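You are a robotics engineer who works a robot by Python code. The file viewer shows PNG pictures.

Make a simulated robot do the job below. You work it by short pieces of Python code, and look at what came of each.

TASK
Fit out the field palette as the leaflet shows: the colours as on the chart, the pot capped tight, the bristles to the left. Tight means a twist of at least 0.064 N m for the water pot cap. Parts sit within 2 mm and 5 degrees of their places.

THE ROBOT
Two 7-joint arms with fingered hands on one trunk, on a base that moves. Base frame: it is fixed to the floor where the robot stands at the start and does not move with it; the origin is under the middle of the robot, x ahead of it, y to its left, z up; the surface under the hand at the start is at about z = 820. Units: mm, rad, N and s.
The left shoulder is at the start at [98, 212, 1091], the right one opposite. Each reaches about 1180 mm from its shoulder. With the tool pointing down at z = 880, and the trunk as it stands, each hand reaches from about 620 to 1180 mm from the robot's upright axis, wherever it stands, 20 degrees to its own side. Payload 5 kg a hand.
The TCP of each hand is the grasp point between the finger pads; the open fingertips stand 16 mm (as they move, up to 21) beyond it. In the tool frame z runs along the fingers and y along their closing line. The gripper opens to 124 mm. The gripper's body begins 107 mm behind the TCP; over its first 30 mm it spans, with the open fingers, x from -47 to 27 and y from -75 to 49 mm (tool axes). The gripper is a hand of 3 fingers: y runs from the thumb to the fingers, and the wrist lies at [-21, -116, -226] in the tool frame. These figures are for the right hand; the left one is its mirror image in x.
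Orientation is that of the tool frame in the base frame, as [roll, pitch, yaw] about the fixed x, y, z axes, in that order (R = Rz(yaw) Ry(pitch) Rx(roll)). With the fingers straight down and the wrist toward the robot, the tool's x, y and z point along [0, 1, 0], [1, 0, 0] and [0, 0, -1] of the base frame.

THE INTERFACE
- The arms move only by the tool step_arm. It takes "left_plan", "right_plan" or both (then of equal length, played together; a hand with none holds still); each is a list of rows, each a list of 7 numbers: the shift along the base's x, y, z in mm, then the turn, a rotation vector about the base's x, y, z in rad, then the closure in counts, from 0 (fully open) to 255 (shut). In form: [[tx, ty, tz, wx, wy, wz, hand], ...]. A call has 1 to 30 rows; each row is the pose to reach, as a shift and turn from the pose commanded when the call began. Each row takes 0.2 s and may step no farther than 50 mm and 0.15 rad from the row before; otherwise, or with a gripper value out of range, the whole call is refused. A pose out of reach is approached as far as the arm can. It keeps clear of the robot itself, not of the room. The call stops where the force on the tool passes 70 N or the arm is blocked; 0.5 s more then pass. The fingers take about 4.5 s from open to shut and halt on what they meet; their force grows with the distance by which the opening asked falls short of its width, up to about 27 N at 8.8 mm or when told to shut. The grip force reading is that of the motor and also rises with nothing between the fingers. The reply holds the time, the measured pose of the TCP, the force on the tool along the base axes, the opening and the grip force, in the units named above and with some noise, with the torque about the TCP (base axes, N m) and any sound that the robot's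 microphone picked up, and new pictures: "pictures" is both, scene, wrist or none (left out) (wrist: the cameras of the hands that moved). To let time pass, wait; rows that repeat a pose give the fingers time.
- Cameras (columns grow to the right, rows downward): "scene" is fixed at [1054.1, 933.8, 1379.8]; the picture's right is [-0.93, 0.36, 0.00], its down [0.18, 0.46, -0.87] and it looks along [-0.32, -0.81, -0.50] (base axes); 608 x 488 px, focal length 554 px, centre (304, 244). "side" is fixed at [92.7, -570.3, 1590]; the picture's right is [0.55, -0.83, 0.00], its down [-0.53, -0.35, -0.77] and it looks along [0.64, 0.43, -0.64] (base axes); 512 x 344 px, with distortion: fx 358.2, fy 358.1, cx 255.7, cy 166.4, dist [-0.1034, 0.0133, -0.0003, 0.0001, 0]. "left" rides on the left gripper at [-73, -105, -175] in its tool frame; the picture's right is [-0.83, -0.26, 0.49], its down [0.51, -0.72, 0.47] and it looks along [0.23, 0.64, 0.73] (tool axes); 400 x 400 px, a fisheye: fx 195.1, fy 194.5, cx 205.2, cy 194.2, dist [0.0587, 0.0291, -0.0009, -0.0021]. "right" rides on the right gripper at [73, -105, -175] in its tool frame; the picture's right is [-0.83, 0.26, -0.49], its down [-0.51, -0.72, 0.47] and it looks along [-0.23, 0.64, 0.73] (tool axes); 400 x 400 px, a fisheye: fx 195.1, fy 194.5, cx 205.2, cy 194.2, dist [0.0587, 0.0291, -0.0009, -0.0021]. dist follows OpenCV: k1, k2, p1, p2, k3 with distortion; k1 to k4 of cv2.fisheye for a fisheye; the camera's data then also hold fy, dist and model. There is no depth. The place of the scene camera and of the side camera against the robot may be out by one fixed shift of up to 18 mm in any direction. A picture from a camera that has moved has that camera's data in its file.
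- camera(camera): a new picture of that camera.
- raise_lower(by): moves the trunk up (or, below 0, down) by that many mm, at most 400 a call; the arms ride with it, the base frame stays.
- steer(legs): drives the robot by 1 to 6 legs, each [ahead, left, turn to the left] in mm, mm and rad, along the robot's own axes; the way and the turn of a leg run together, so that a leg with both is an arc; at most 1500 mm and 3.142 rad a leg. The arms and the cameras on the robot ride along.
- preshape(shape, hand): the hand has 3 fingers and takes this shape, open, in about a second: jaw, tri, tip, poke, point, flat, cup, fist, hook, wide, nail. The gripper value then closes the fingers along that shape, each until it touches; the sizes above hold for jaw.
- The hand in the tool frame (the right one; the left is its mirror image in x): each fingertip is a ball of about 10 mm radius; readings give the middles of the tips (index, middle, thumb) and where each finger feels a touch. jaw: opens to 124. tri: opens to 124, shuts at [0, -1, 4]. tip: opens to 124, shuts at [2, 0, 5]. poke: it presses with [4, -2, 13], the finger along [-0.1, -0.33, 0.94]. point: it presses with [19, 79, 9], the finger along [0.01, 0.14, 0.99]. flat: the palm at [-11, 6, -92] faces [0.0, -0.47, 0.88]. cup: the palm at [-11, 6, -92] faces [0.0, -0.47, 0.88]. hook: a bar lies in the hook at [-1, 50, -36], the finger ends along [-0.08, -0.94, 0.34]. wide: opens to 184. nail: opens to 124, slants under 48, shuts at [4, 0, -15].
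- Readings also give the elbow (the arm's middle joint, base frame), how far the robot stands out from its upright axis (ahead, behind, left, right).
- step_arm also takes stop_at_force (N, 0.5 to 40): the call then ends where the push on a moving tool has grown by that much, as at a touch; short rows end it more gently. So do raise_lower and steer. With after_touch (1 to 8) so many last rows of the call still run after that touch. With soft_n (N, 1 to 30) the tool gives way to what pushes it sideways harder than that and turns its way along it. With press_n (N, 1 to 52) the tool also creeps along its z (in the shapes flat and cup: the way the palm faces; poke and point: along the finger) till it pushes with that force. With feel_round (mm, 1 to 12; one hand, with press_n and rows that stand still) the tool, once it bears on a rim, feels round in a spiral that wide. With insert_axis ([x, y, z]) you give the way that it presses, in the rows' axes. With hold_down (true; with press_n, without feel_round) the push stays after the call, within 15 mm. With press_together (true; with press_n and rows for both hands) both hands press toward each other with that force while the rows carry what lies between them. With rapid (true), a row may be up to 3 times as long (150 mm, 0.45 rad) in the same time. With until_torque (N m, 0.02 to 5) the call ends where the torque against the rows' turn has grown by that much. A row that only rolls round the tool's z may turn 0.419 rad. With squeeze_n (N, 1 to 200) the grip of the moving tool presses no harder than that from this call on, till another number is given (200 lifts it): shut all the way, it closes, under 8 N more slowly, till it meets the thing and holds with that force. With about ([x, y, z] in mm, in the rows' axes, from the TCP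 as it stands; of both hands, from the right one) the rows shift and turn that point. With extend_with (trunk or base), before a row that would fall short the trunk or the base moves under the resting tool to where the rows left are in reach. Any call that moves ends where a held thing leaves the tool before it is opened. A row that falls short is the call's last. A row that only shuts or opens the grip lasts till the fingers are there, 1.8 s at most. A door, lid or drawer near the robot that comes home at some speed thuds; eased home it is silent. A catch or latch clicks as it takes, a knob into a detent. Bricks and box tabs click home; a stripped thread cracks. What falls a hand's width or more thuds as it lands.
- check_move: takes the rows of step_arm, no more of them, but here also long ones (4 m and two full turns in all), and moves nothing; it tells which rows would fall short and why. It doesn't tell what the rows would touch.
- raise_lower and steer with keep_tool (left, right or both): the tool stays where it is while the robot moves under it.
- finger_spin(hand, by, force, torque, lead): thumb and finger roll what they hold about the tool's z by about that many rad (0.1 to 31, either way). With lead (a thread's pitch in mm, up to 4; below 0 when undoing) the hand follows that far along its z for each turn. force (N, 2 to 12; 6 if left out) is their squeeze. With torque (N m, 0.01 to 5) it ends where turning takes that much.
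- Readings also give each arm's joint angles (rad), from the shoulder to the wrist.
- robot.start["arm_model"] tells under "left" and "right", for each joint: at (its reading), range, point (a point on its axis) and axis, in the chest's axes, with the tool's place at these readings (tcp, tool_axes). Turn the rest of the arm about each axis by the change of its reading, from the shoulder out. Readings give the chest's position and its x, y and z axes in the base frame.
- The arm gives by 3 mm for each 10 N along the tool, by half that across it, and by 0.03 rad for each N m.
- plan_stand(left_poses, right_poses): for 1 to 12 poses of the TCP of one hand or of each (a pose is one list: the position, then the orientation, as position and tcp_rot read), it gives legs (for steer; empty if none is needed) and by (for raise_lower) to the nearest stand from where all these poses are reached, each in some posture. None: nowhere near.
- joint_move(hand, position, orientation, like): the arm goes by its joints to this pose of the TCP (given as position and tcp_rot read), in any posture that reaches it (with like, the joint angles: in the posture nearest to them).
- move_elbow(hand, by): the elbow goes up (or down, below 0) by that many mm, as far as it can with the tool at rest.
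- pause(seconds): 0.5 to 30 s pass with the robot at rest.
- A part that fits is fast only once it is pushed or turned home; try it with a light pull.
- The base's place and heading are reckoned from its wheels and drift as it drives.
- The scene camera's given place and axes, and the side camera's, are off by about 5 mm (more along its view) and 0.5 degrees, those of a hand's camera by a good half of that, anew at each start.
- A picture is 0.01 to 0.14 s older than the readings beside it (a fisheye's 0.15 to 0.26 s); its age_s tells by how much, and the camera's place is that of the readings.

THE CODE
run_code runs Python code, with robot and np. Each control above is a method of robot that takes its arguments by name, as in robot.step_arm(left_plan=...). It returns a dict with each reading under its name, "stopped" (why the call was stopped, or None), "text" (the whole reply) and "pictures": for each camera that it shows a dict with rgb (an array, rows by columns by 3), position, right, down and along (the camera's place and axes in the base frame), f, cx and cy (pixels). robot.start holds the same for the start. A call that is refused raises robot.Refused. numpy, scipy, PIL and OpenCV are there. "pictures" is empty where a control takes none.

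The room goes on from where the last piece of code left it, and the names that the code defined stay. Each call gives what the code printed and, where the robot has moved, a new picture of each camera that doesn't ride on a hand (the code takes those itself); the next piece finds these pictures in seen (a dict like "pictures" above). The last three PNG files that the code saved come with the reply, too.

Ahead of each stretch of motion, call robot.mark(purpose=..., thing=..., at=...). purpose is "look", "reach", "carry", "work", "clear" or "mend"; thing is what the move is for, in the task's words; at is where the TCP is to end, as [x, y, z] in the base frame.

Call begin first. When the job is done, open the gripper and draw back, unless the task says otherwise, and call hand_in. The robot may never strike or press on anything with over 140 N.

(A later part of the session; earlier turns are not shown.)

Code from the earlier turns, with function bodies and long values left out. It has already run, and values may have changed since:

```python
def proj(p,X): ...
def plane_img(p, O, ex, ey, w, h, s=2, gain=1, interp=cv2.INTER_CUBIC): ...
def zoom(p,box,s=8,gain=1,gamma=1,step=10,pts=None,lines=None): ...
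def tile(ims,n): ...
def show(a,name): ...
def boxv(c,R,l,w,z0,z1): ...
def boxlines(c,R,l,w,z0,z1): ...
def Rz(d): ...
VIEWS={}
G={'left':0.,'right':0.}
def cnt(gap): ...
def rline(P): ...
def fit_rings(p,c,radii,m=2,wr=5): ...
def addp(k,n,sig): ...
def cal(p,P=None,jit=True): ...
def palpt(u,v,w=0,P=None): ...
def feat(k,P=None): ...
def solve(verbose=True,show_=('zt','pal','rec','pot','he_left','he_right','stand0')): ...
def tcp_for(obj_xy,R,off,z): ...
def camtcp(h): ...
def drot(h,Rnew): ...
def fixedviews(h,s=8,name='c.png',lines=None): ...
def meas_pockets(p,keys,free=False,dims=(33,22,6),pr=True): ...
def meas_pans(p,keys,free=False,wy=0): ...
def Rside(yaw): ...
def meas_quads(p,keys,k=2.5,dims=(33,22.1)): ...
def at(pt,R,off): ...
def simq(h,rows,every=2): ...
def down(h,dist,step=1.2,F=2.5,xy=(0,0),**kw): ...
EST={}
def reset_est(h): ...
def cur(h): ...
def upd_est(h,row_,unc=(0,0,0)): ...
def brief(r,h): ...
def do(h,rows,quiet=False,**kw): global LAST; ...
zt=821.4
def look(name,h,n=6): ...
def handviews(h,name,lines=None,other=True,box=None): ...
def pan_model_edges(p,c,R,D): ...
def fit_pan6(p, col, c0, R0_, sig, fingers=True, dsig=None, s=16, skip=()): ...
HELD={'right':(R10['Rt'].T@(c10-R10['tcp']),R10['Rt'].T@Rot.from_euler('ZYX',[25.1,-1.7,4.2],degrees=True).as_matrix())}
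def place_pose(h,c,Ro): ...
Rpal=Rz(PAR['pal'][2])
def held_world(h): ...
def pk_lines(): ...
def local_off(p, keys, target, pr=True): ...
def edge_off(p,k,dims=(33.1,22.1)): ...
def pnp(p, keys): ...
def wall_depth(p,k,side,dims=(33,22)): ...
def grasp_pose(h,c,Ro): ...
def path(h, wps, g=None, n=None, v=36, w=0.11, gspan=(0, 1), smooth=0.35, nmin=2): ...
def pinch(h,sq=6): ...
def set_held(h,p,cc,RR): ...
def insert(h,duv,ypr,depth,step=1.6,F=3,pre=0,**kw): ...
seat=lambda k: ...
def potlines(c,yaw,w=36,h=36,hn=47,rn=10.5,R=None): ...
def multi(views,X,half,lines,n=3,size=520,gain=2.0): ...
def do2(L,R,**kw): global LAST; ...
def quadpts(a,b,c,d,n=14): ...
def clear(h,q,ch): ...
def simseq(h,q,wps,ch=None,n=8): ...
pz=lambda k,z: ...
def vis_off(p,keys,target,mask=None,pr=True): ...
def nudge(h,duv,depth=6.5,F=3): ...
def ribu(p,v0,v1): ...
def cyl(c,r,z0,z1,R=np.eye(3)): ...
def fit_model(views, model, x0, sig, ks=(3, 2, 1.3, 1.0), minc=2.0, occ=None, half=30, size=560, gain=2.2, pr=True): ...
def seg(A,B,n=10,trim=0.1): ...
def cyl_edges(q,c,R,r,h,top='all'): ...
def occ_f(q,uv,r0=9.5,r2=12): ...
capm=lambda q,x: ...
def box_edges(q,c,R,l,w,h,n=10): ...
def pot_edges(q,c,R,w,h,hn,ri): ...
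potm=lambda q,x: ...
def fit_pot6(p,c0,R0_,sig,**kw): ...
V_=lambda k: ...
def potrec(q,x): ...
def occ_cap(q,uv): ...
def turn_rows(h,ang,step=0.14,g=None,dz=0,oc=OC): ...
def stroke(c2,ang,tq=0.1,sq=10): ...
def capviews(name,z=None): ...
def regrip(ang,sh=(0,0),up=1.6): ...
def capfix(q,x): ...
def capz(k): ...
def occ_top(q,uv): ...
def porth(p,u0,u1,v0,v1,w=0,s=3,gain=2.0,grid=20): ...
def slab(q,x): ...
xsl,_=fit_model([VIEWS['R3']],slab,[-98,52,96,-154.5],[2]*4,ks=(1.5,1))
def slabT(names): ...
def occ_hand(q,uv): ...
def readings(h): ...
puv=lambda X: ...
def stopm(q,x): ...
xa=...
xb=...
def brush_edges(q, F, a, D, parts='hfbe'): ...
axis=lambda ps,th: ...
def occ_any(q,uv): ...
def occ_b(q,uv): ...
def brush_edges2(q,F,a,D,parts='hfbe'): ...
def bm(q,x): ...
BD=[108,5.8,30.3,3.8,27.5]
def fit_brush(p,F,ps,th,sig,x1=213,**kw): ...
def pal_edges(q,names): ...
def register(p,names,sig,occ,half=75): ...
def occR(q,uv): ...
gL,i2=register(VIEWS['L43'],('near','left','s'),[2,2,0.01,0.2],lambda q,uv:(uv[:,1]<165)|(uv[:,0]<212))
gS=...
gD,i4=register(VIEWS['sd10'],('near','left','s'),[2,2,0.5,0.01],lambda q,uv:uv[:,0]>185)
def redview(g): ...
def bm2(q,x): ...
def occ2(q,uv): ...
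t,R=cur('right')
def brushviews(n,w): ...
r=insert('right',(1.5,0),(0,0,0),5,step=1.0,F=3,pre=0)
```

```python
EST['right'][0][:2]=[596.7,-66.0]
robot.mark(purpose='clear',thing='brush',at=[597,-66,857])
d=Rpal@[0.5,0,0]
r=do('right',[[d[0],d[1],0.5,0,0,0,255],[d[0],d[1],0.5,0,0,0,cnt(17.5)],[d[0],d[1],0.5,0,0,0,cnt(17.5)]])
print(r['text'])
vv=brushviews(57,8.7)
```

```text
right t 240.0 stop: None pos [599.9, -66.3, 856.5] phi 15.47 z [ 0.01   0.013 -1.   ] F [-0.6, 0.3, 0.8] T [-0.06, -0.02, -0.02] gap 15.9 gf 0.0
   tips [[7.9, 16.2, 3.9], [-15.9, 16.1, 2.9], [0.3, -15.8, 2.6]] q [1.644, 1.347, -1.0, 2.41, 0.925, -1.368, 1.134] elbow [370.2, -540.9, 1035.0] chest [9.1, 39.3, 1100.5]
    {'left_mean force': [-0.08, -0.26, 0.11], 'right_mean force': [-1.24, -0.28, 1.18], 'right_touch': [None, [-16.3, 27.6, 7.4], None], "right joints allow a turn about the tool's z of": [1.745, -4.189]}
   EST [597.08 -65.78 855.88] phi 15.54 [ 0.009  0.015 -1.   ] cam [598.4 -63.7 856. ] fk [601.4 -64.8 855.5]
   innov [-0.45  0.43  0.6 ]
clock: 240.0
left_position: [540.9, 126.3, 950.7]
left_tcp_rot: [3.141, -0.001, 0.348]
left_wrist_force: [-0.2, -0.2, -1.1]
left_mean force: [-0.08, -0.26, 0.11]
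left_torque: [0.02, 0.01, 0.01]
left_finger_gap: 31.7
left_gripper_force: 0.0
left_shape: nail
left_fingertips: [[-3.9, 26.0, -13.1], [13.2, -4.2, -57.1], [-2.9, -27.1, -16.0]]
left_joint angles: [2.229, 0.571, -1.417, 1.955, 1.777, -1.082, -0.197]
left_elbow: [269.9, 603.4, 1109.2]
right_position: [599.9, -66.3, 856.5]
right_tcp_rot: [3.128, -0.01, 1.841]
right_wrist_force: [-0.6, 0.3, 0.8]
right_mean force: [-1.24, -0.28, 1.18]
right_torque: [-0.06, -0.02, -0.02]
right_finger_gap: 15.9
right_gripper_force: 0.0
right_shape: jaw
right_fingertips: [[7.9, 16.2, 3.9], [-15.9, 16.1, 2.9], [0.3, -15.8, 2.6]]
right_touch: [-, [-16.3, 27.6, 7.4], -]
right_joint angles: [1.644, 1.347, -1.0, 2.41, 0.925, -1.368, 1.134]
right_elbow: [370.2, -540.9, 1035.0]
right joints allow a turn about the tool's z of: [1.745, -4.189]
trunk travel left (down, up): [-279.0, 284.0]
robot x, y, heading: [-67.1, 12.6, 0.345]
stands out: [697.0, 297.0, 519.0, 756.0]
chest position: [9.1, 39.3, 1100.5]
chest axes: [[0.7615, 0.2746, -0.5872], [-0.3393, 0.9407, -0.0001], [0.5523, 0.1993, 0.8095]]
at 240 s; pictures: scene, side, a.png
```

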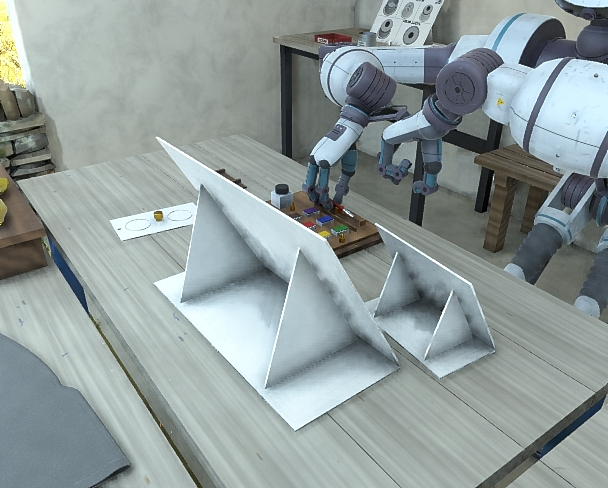

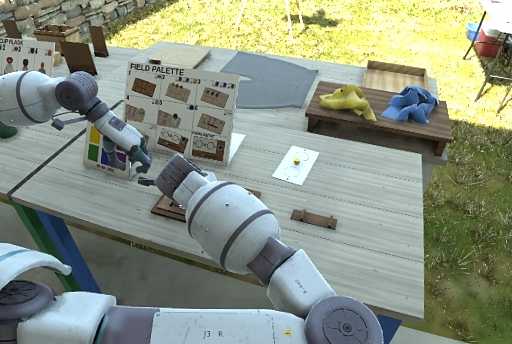

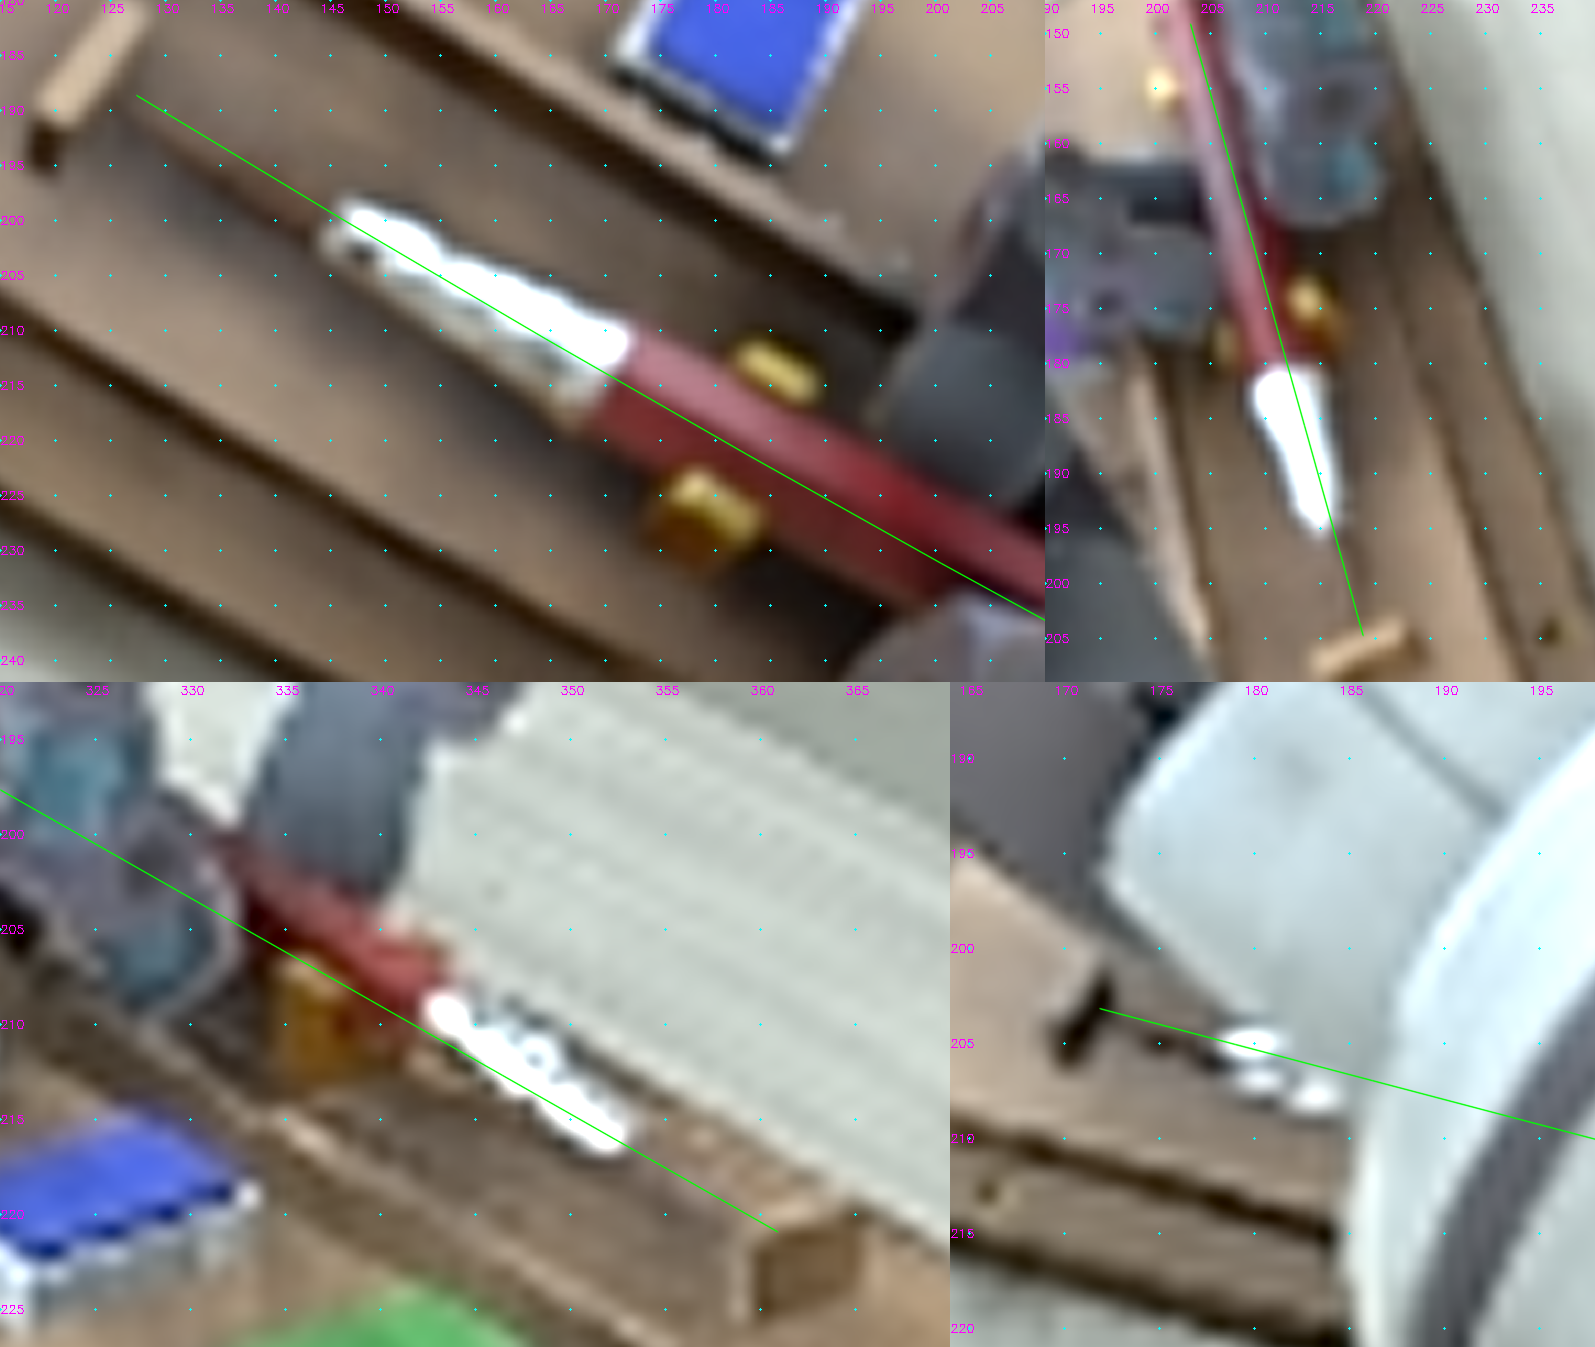

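```python
def brushfit(vv,x0,occ=occ2,Lh=60):
    o,ls,ss,ds=vv
    gR2,_=register(o,('near','left','s','p21','p22','p11','p12'),[2,2,0.7,0.3],occR);gR2['name']='R53g'
    def m(q,x):
        F=palpt(*x[:3]);a=axis(14.5+x[3],x[4])
        if q['name'].endswith('r'): return brush_edges(q,F,a,[Lh,x[5],*BD[2:]],'h')
        return {n:v for n,v in brush_edges2(q,F,a,BD,'fb').items() if n in('f0','f1')}
    x,ims=fit_model([redview(gR2),redview(ls),redview(ss),gR2],m,x0,[3,3,3,1,3,0.3],ks=(1.5,1.2,1),occ=occ,half=55,size=600,gain=2)
    return x,ims,gR2
xB,ims,g_=brushfit(vv,[-78.3,-3,12,0,0,5.7],lambda q,uv:(uv[:,0]>np.where(uv[:,1]<232,208,197))|((uv[:,0]>175)&(uv[:,0]<186)&(uv[:,1]>220)) if q['name'][0]=='R' else (uv[:,1]<166 if q['name'][0]=='L' else (uv[:,0]<333)|(uv[:,0]>339)|(uv[:,1]>206)))
show(tile(ims,2),'a.png')
L=[[palpt(-78.3,52,w),palpt(-78.3,-111,w)] for w in(8.7,12)]+boxlines(palpt(xb[0],xb[1]),Rpal,16,4,0,11.5)
show(np.hstack([zoom(cal(vv[1]),(185,135,225,185),16,2.6,gamma=0.8,step=5,lines=l) for l in(None,L)]),'b.png')
```

```text
R57 [-1.35  0.96 -0.43 -0.21]
[-77.62  -2.04  11.83  -0.39  -1.17   5.75] {'R53gr:h+': (18, -0.09), 'R53gr:h-': (9, 0.06), 'L43gr:h+': (17, 0.01), 'L43gr:h-': (15, -0.11), 'sc10gr:h-': (10, -0.01), 'R53g:f0': (6, 0.07), 'R53g:f1': (3, -0.1)}
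at 240 s; pictures: a.png, b.png
```

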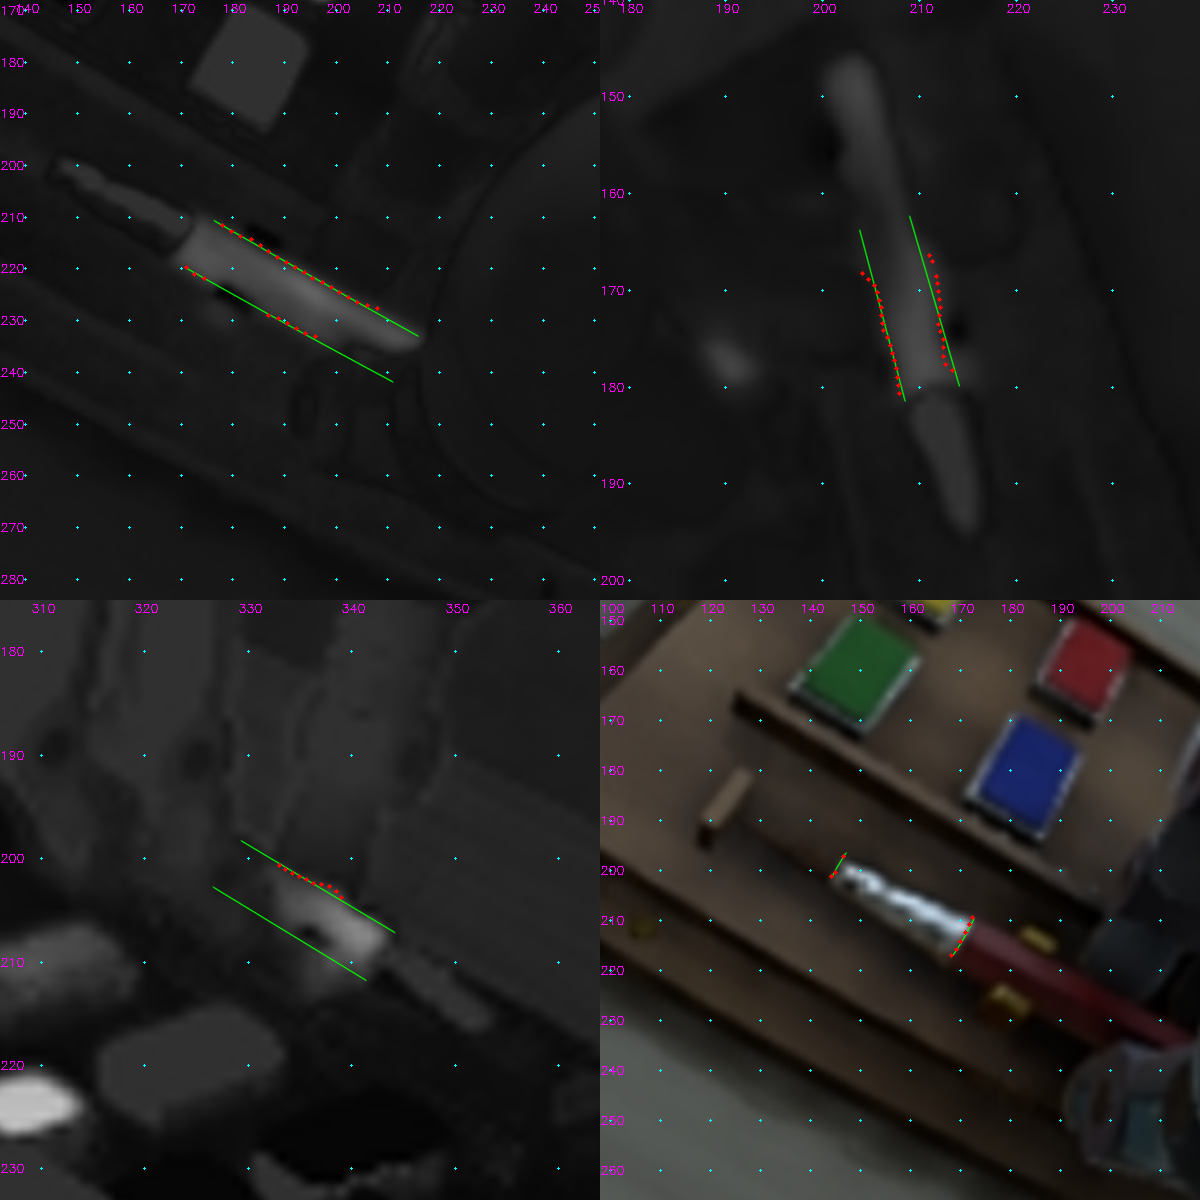

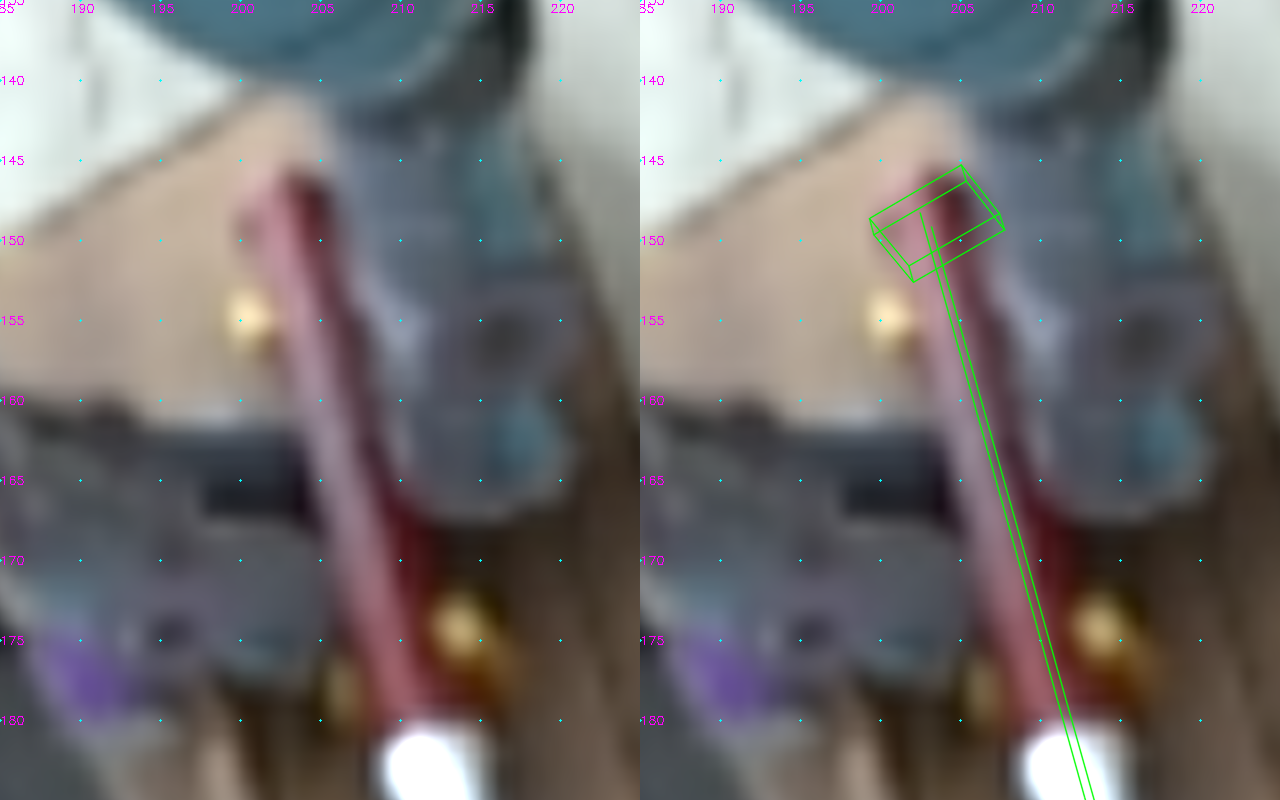

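```python
tp=palpt(-79.2,-51.5,30)
robot.mark(purpose='work',thing='brush',at=[float(v) for v in palpt(-79.2,-51.5,23)])
d=tp-cur('right')[0];g=G['right']
r=do('right',[[0,0,5,0,0,0,g],[d[0]*0.3,d[1]*0.3,11,0,0,0,g],[*d,0,0,0,240],[*d,0,0,0,255]],squeeze_n=27)
vv=brushviews(58,8.7)
if r['right_finger_gap']<3:
    r=down('right',16,step=1.6,F=12)
    print(puv(cur('right')[0]));print(r['text'])
    vv=brushviews(59,8.7)
```

```text
right t 242.3 stop: None pos [603.6, -70.7, 869.1] phi 15.47 z [ 0.009  0.015 -1.   ] F [-0.2, 0.8, -0.5] T [0.01, 0.0, 0.02] gap 0.0 gf 5.7
   tips [[8.6, 7.2, 5.1], [-15.3, 4.7, 3.1], [-1.2, -5.0, 1.9]] q [1.658, 1.358, -0.981, 2.403, 0.962, -1.374, 1.114] elbow [370.9, -548.5, 1040.0] chest [9.4, 39.3, 1100.5]
    {"right joints allow a turn about the tool's z of": [1.745, -4.014]}
   EST [600.2  -71.13 869.63] phi 15.53 [ 0.009  0.015 -1.   ] cam [603.3 -70.5 869.5] fk [604.2 -70.5 867.7]
   innov [ 1.06  0.14 -0.48]
right t 244.0 stop: stopped in row 6 (right hand): the force on the tool changed by as much as was asked; the commanded pose now lies on the row's line, as far along as the tool got pos [603.8, -70.7, 867.5] phi 15.42 z [ 0.02   0.013 -1.   ] F [0.4, 0.3, 1.7] T [-0.03, -0.04, -0.01] gap 0.0 gf 16.5
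   tips [[12.5, 2.2, 4.5], [-15.3, 4.7, 3.1], [-1.0, -2.7, 1.4]] q [1.651, 1.358, -0.979, 2.407, 0.946, -1.372, 1.115] elbow [368.5, -550.2, 1039.4] chest [9.0, 39.3, 1100.5]
    {"right joints allow a turn about the tool's z of": [1.745, -4.014], 'stopped in row 6 (right hand)': "the force on the tool changed by as much as was asked; the commanded pose now lies on the row's line, as far along as the tool got"}
   EST [600.46 -71.21 867.58] phi 15.42 [ 0.02   0.013 -1.   ] cam [603.7 -71.4 867.7] fk [604.9 -70.4 866.9]
   innov [ 1.16 -0.36 13.95]
[-78.7 -51.7  27.8]
clock: 244.0
left_position: [540.7, 126.4, 950.9]
left_tcp_rot: [3.14, -0.001, 0.348]
left_wrist_force: [-0.5, 0.0, 0.0]
left_torque: [0.01, -0.03, 0.07]
left_finger_gap: 31.7
left_gripper_force: 0.0
left_shape: nail
left_fingertips: [[-3.9, 26.0, -13.1], [13.2, -4.2, -57.1], [-2.9, -27.1, -16.0]]
left_joint angles: [2.229, 0.571, -1.417, 1.955, 1.777, -1.082, -0.197]
left_elbow: [269.9, 603.4, 1109.2]
right_position: [603.8, -70.7, 867.5]
right_tcp_rot: [3.119, -0.007, 1.84]
right_wrist_force: [0.4, 0.3, 1.7]
right_torque: [-0.03, -0.04, -0.01]
right_finger_gap: 0.0
right_gripper_force: 16.5
right_shape: jaw
right_fingertips: [[12.5, 2.2, 4.5], [-15.3, 4.7, 3.1], [-1.0, -2.7, 1.4]]
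right_joint angles: [1.651, 1.358, -0.979, 2.407, 0.946, -1.372, 1.115]
right_elbow: [368.5, -550.2, 1039.4]
right joints allow a turn about the tool's z of: [1.745, -4.014]
trunk travel left (down, up): [-279.0, 284.0]
robot x, y, heading: [-67.2, 12.6, 0.345]
stands out: [697.0, 297.0, 519.0, 758.0]
chest position: [9.0, 39.3, 1100.5]
chest axes: [[0.7615, 0.2746, -0.5871], [-0.3393, 0.9407, -0.0001], [0.5522, 0.1993, 0.8095]]
stopped in row 6 (right hand): the force on the tool changed by as much as was asked; the commanded pose now lies on the row's line, as far along as the tool got
at 244 s; pictures: scene, side, a.png
```

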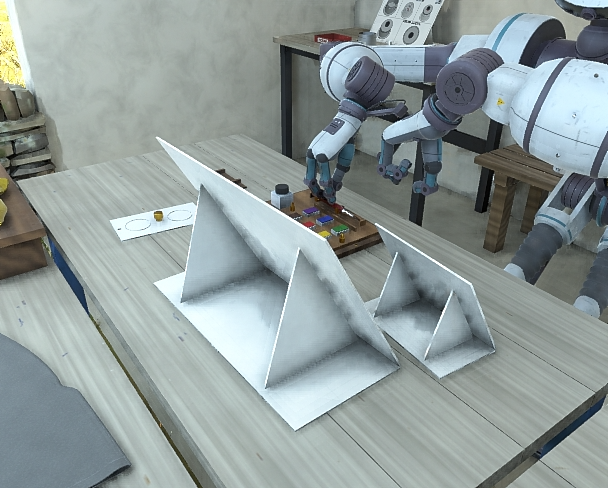

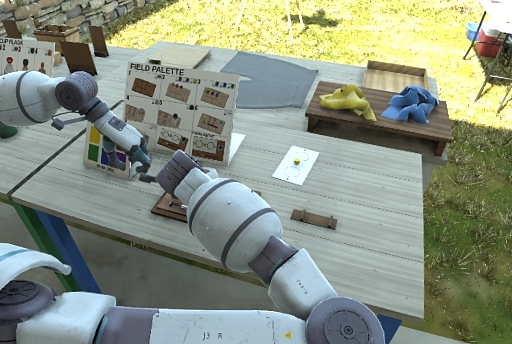

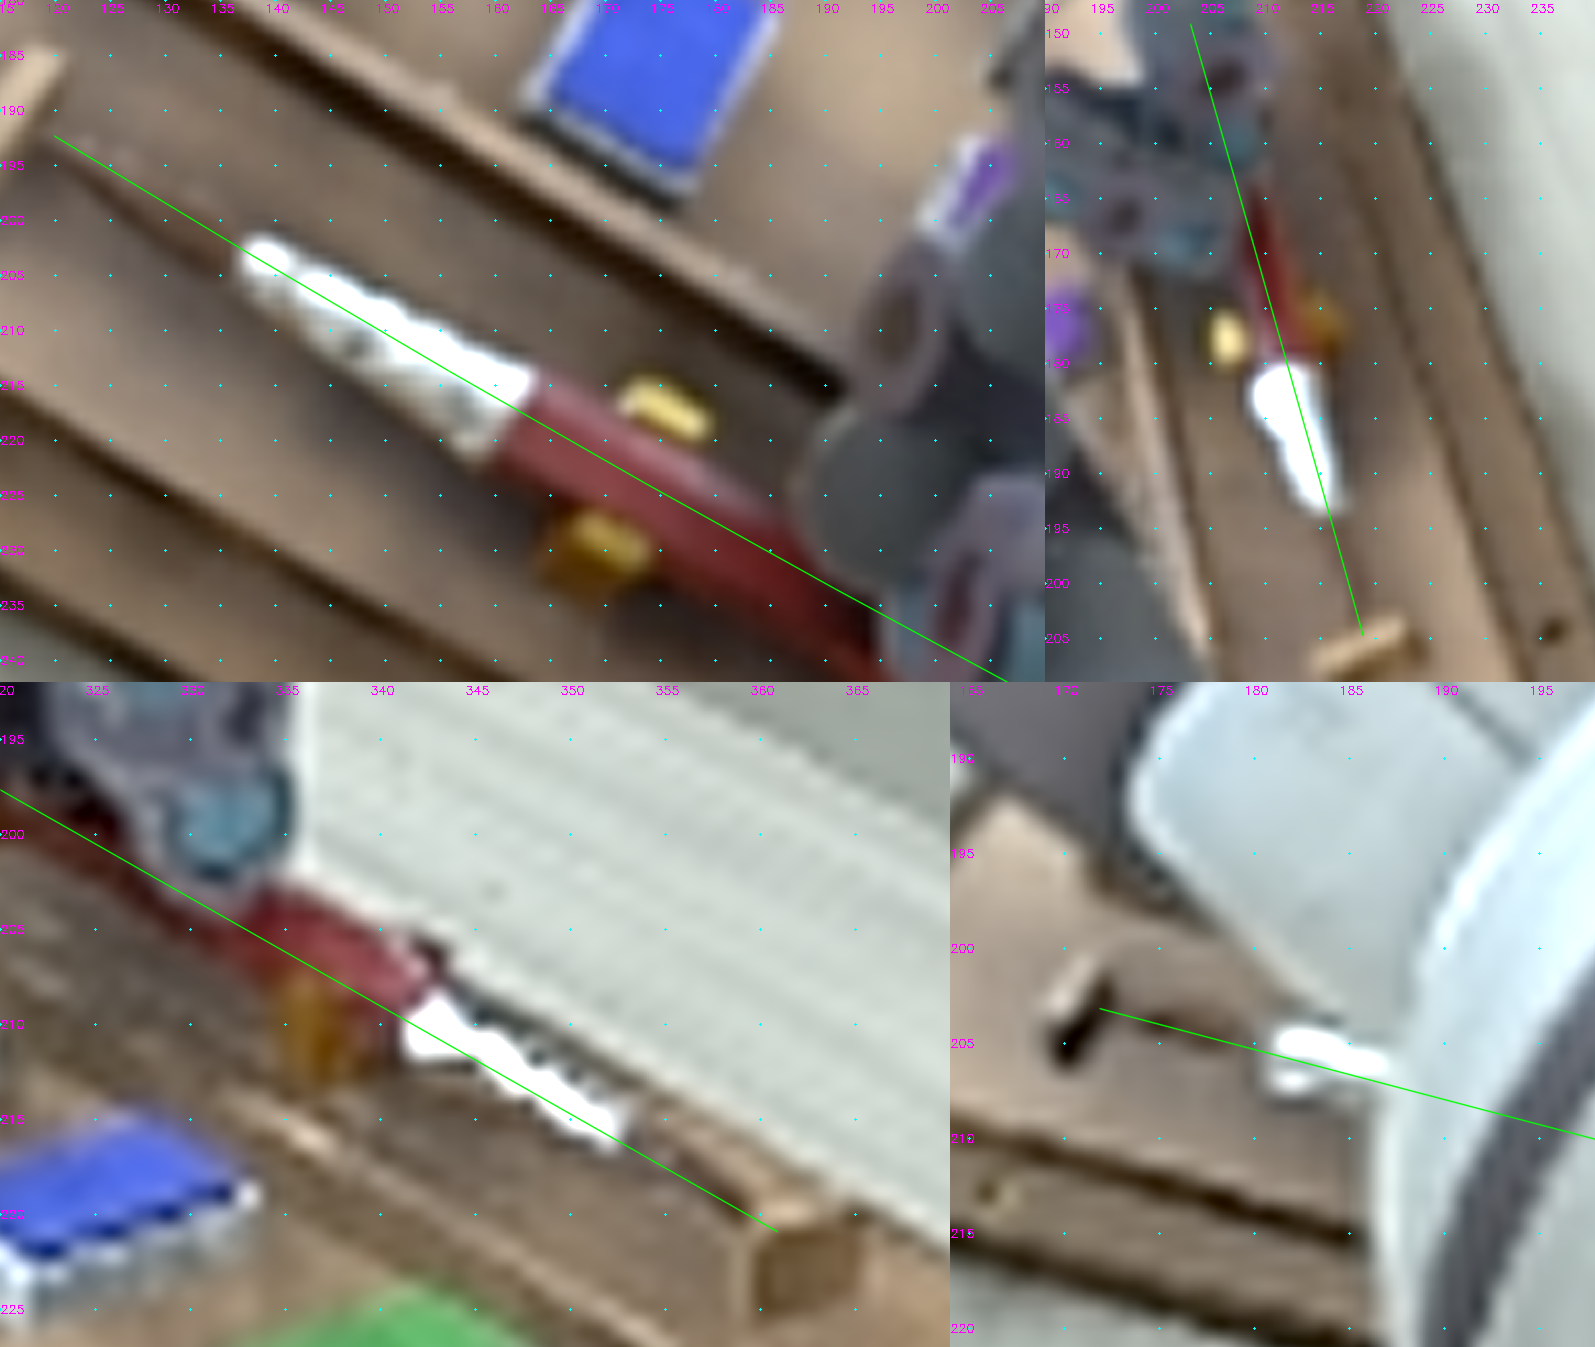

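```python
def clipm(q,x):
    u,v,hf,hp,gap,th,lv=x;E={}
    P=lambda a,b,c:palpt(u+a,v+b,c)
    E['ff']=(seg(P(-gap/2,-lv/2,hf),P(gap/2,-lv/2,hf),10,0.15),0);E['fb']=(seg(P(-gap/2,lv/2,hf),P(gap/2,lv/2,hf),10,0.2),0)
    E['f0']=(seg(P(-gap/2,-lv/2,0),P(gap/2,-lv/2,0),10,0.15),0)
    return E
ims=[]
for k in('R5','R4'):
    p=VIEWS[k];c=palpt(-30,0)
    def pk(q,x): return {'%s%d'%(kk,i):((seg(C[i],C[(i+1)%4],8)-c)@Rz(x[3]).T+c+Rpal@x[:3],0) for kk in('p21','p22','p23') for C in [boxv(feat(kk),Rpal,33.1,22.1,0,0)[[0,4,6,2]]] for i in range(4)}|{'near':((slab(q,xsl)['near'][0][:20]-c)@Rz(x[3]).T+c+Rpal@x[:3],0)}
    x,_=fit_model([p],pk,np.zeros(4),[2,2,2,0.5],ks=(2,1.3),pr=False);print(k,x.round(2))
    q=cal(p);R=Rz(-x[3]);g=dict(p);g.pop('Rc',None);g['hand']='none';g['name']=k+'g';g['position']=R@(q['position']-c-Rpal@x[:3])+c
    for kk in('right','down','along'): g[kk]=R@q[kk]
    VIEWS[k+'g']=g
xcl,_=fit_model([VIEWS['R5g'],VIEWS['R4g']],clipm,[-78.3,-17.2,3.6,13,12.4,4,8],[0.01,2,2,1,0.01,1,1],ks=(2,1.3,1))
L=boxlines(palpt(-78.3,xcl[1]),Rpal,12.4,xcl[6],0,xcl[2])+sum([boxlines(palpt(-78.3+s*8.2,xcl[1]),Rpal,4,xcl[6],0,13) for s in(-1,1)],[])
show(np.hstack([zoom(cal(VIEWS['R5g']),(30,10,100,90),10,2.6,gamma=0.8,lines=l) for l in(None,L)]),'b.png')
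xB,ims,g_=brushfit(vv,[-78.3,-3,11.5,0,0,5.7],lambda q,uv:(uv[:,0]>np.where(uv[:,1]<232,186,194))|((uv[:,0]>164)&(uv[:,0]<176)&(uv[:,1]>224)) if q['name'][0]=='R' else (uv[:,1]<170 if q['name'][0]=='L' else (uv[:,0]<334)|(uv[:,0]>339)|(uv[:,1]>206)))
A,B,C=np.array([706,419,zt]),np.array([823,22,zt]),np.array([849,458,1085.])
ex=(B-A)/np.linalg.norm(B-A);ey=(A-C)-((A-C)@ex)*ex;H=np.linalg.norm(ey);ey/=H
best=[]
for k,p in VIEWS.items():
    if p['hand'] in('left','right'):
        q=cal(p);X=A+ex*200-ey*80;uv=proj(q,X)
        if 20<uv[0]<380 and 20<uv[1]<380: best.append((int(np.linalg.norm(q['position']-X)),k,uv.round(0).tolist()))
print(sorted(best)[:25])
show(np.vstack([plane_img(cal(VIEWS[k]),A-ey*H,ex,ey,414,H,2.6,2.0) for k in('R59','L0')]),'a.png')
```

```text
R5 [-0.57  0.99 -0.16 -0.03]
R4 [ 0.13  0.27 -0.25 -0.  ]
[-78.3  -17.7    3.96  13.    12.4    4.     8.04] {'R5g:ff': (10, 0.08), 'R5g:fb': (10, 0.09), 'R5g:f0': (10, 0.1), 'R4g:ff': (10, -0.41), 'R4g:fb': (10, -0.2), 'R4g:f0': (1, -0.1)}
R59 [-2.23  1.16 -0.71 -0.34]
[-77.4   -2.62  11.61  -0.51   4.02   5.46] {'R53gr:h+': (5, 0.14), 'R53gr:h-': (12, -0.04), 'L43gr:h+': (7, -0.56), 'L43gr:h-': (14, 0.05), 'sc10gr:h-': (8, 0.0), 'R53g:f0': (6, 0.02), 'R53g:f1': (5, -0.01)}
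[(255, 'R7', [325.0, 245.0]), (255, 'R8', [324.0, 245.0]), (257, 'R10', [321.0, 246.0]), (257, 'R9', [321.0, 246.0]), (262, 'R6', [215.0, 117.0]), (312, 'L41', [163.0, 325.0]), (355, 'R15', [330.0, 181.0]), (356, 'R13', [329.0, 181.0]), (357, 'R12', [327.0, 182.0]), (357, 'R14', [327.0, 183.0]), (357, 'R17', [327.0, 182.0]), (358, 'R16', [326.0, 183.0]), (360, 'R11', [324.0, 187.0]), (363, 'R5', [278.0, 204.0]), (366, 'L25', [284.0, 30.0]), (373, 'L24', [283.0, 40.0]), (390, 'R4', [262.0, 210.0]), (391, 'R19', [322.0, 160.0]), (392, 'R20', [323.0, 160.0]), (395, 'R18', [319.0, 166.0]), (402, 'R22', [314.0, 164.0]), (403, 'R21', [314.0, 164.0]), (403, 'R23', [313.0, 165.0]), (413, 'R3', [286.0, 187.0]), (428, 'R44', [278.0, 126.0])]
at 244 s; pictures: b.png, a.png
```

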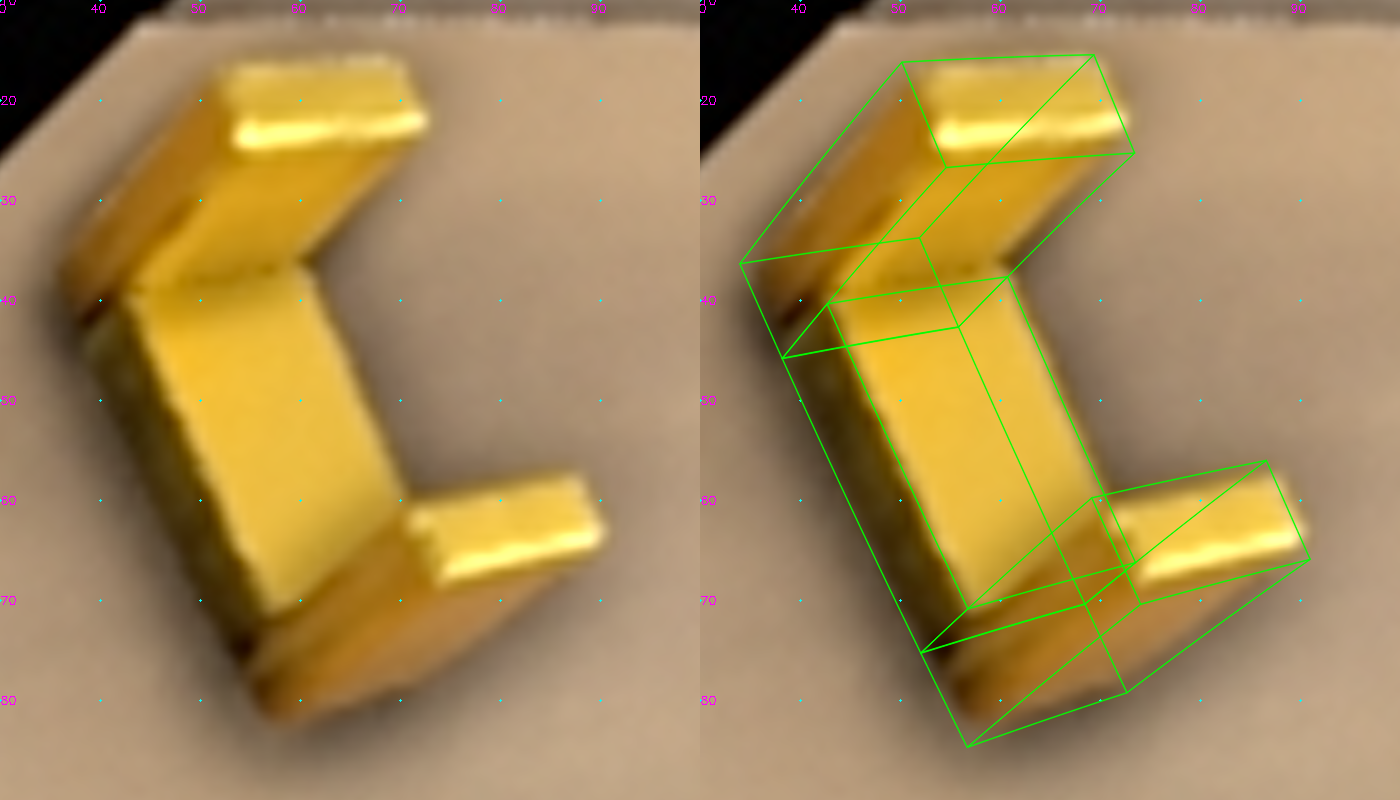

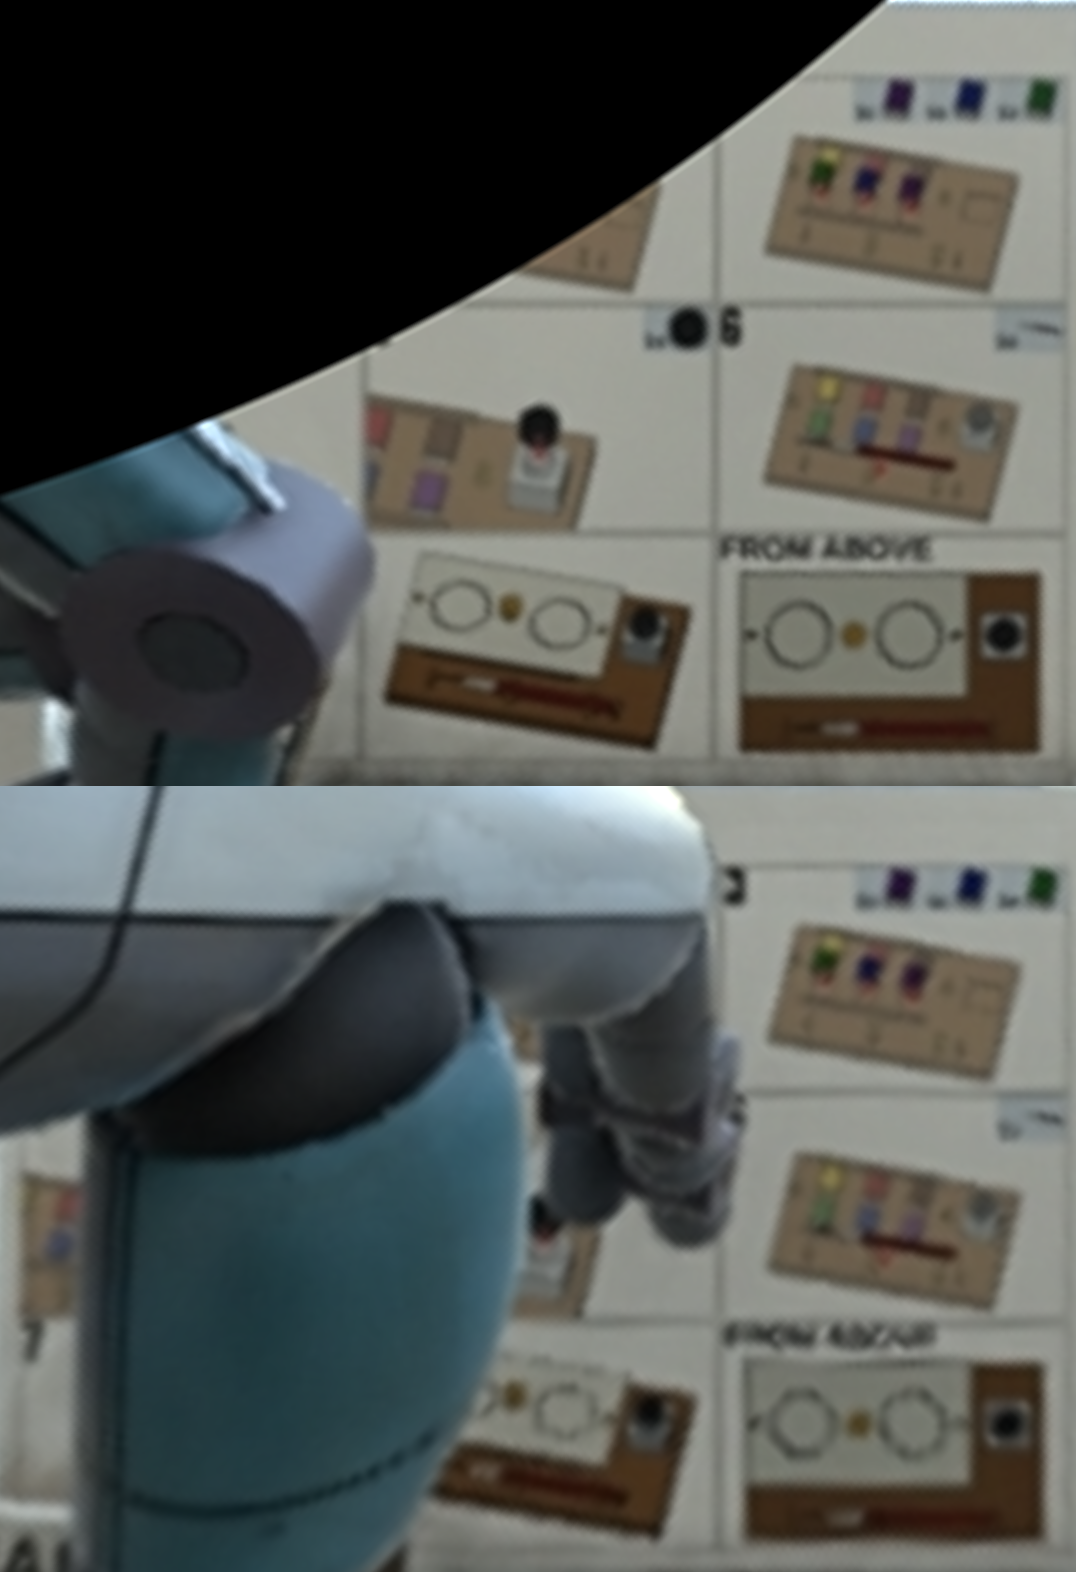

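```python
s_=look('scb60','scene',30);ss=dict(gS,rgb=s_['rgb']);s9=dict(gS,rgb=VIEWS['sc9']['rgb'])
def posts(v): return sum([boxlines(palpt(-78.3+s*8.15,v),Rpal,3,8,0,13) for s in(-1,1)],[])
def outline(q,w,u=-78.3,v=-2.6):
    F=palpt(u,v,w);a=axis(14.5,0);d=q['position']-F;n=np.cross(a,d);n/=np.linalg.norm(n)
    return [np.array([F-108*a+s*6*n,F+s*6*n,F+30.3*a+s*3.6*n,F+55*a]) for s in(1,-1)]
box=(300,190,370,230)
show(tile([zoom(cal(s9),box,12,1.3,step=0,lines=posts(-17.7)+posts(-91.3)+boxlines(palpt(xa[0],xa[1]),Rpal,16,4,0,12)),zoom(cal(ss),box,12,1.3,step=0),zoom(cal(ss),box,12,1.3,step=0,lines=outline(cal(ss),10)),zoom(cal(ss),box,12,1.3,step=0,lines=outline(cal(ss),12))],2),'a.png')
q=cal(g_);box=(115,185,200,245)
show(tile([zoom(q,box,10,2.6,gamma=0.8,step=0,lines=outline(q,w)+posts(-17.7)) for w in(10,12)],2),'b.png')
```

```text
at 244 s; pictures: a.png, b.png
```

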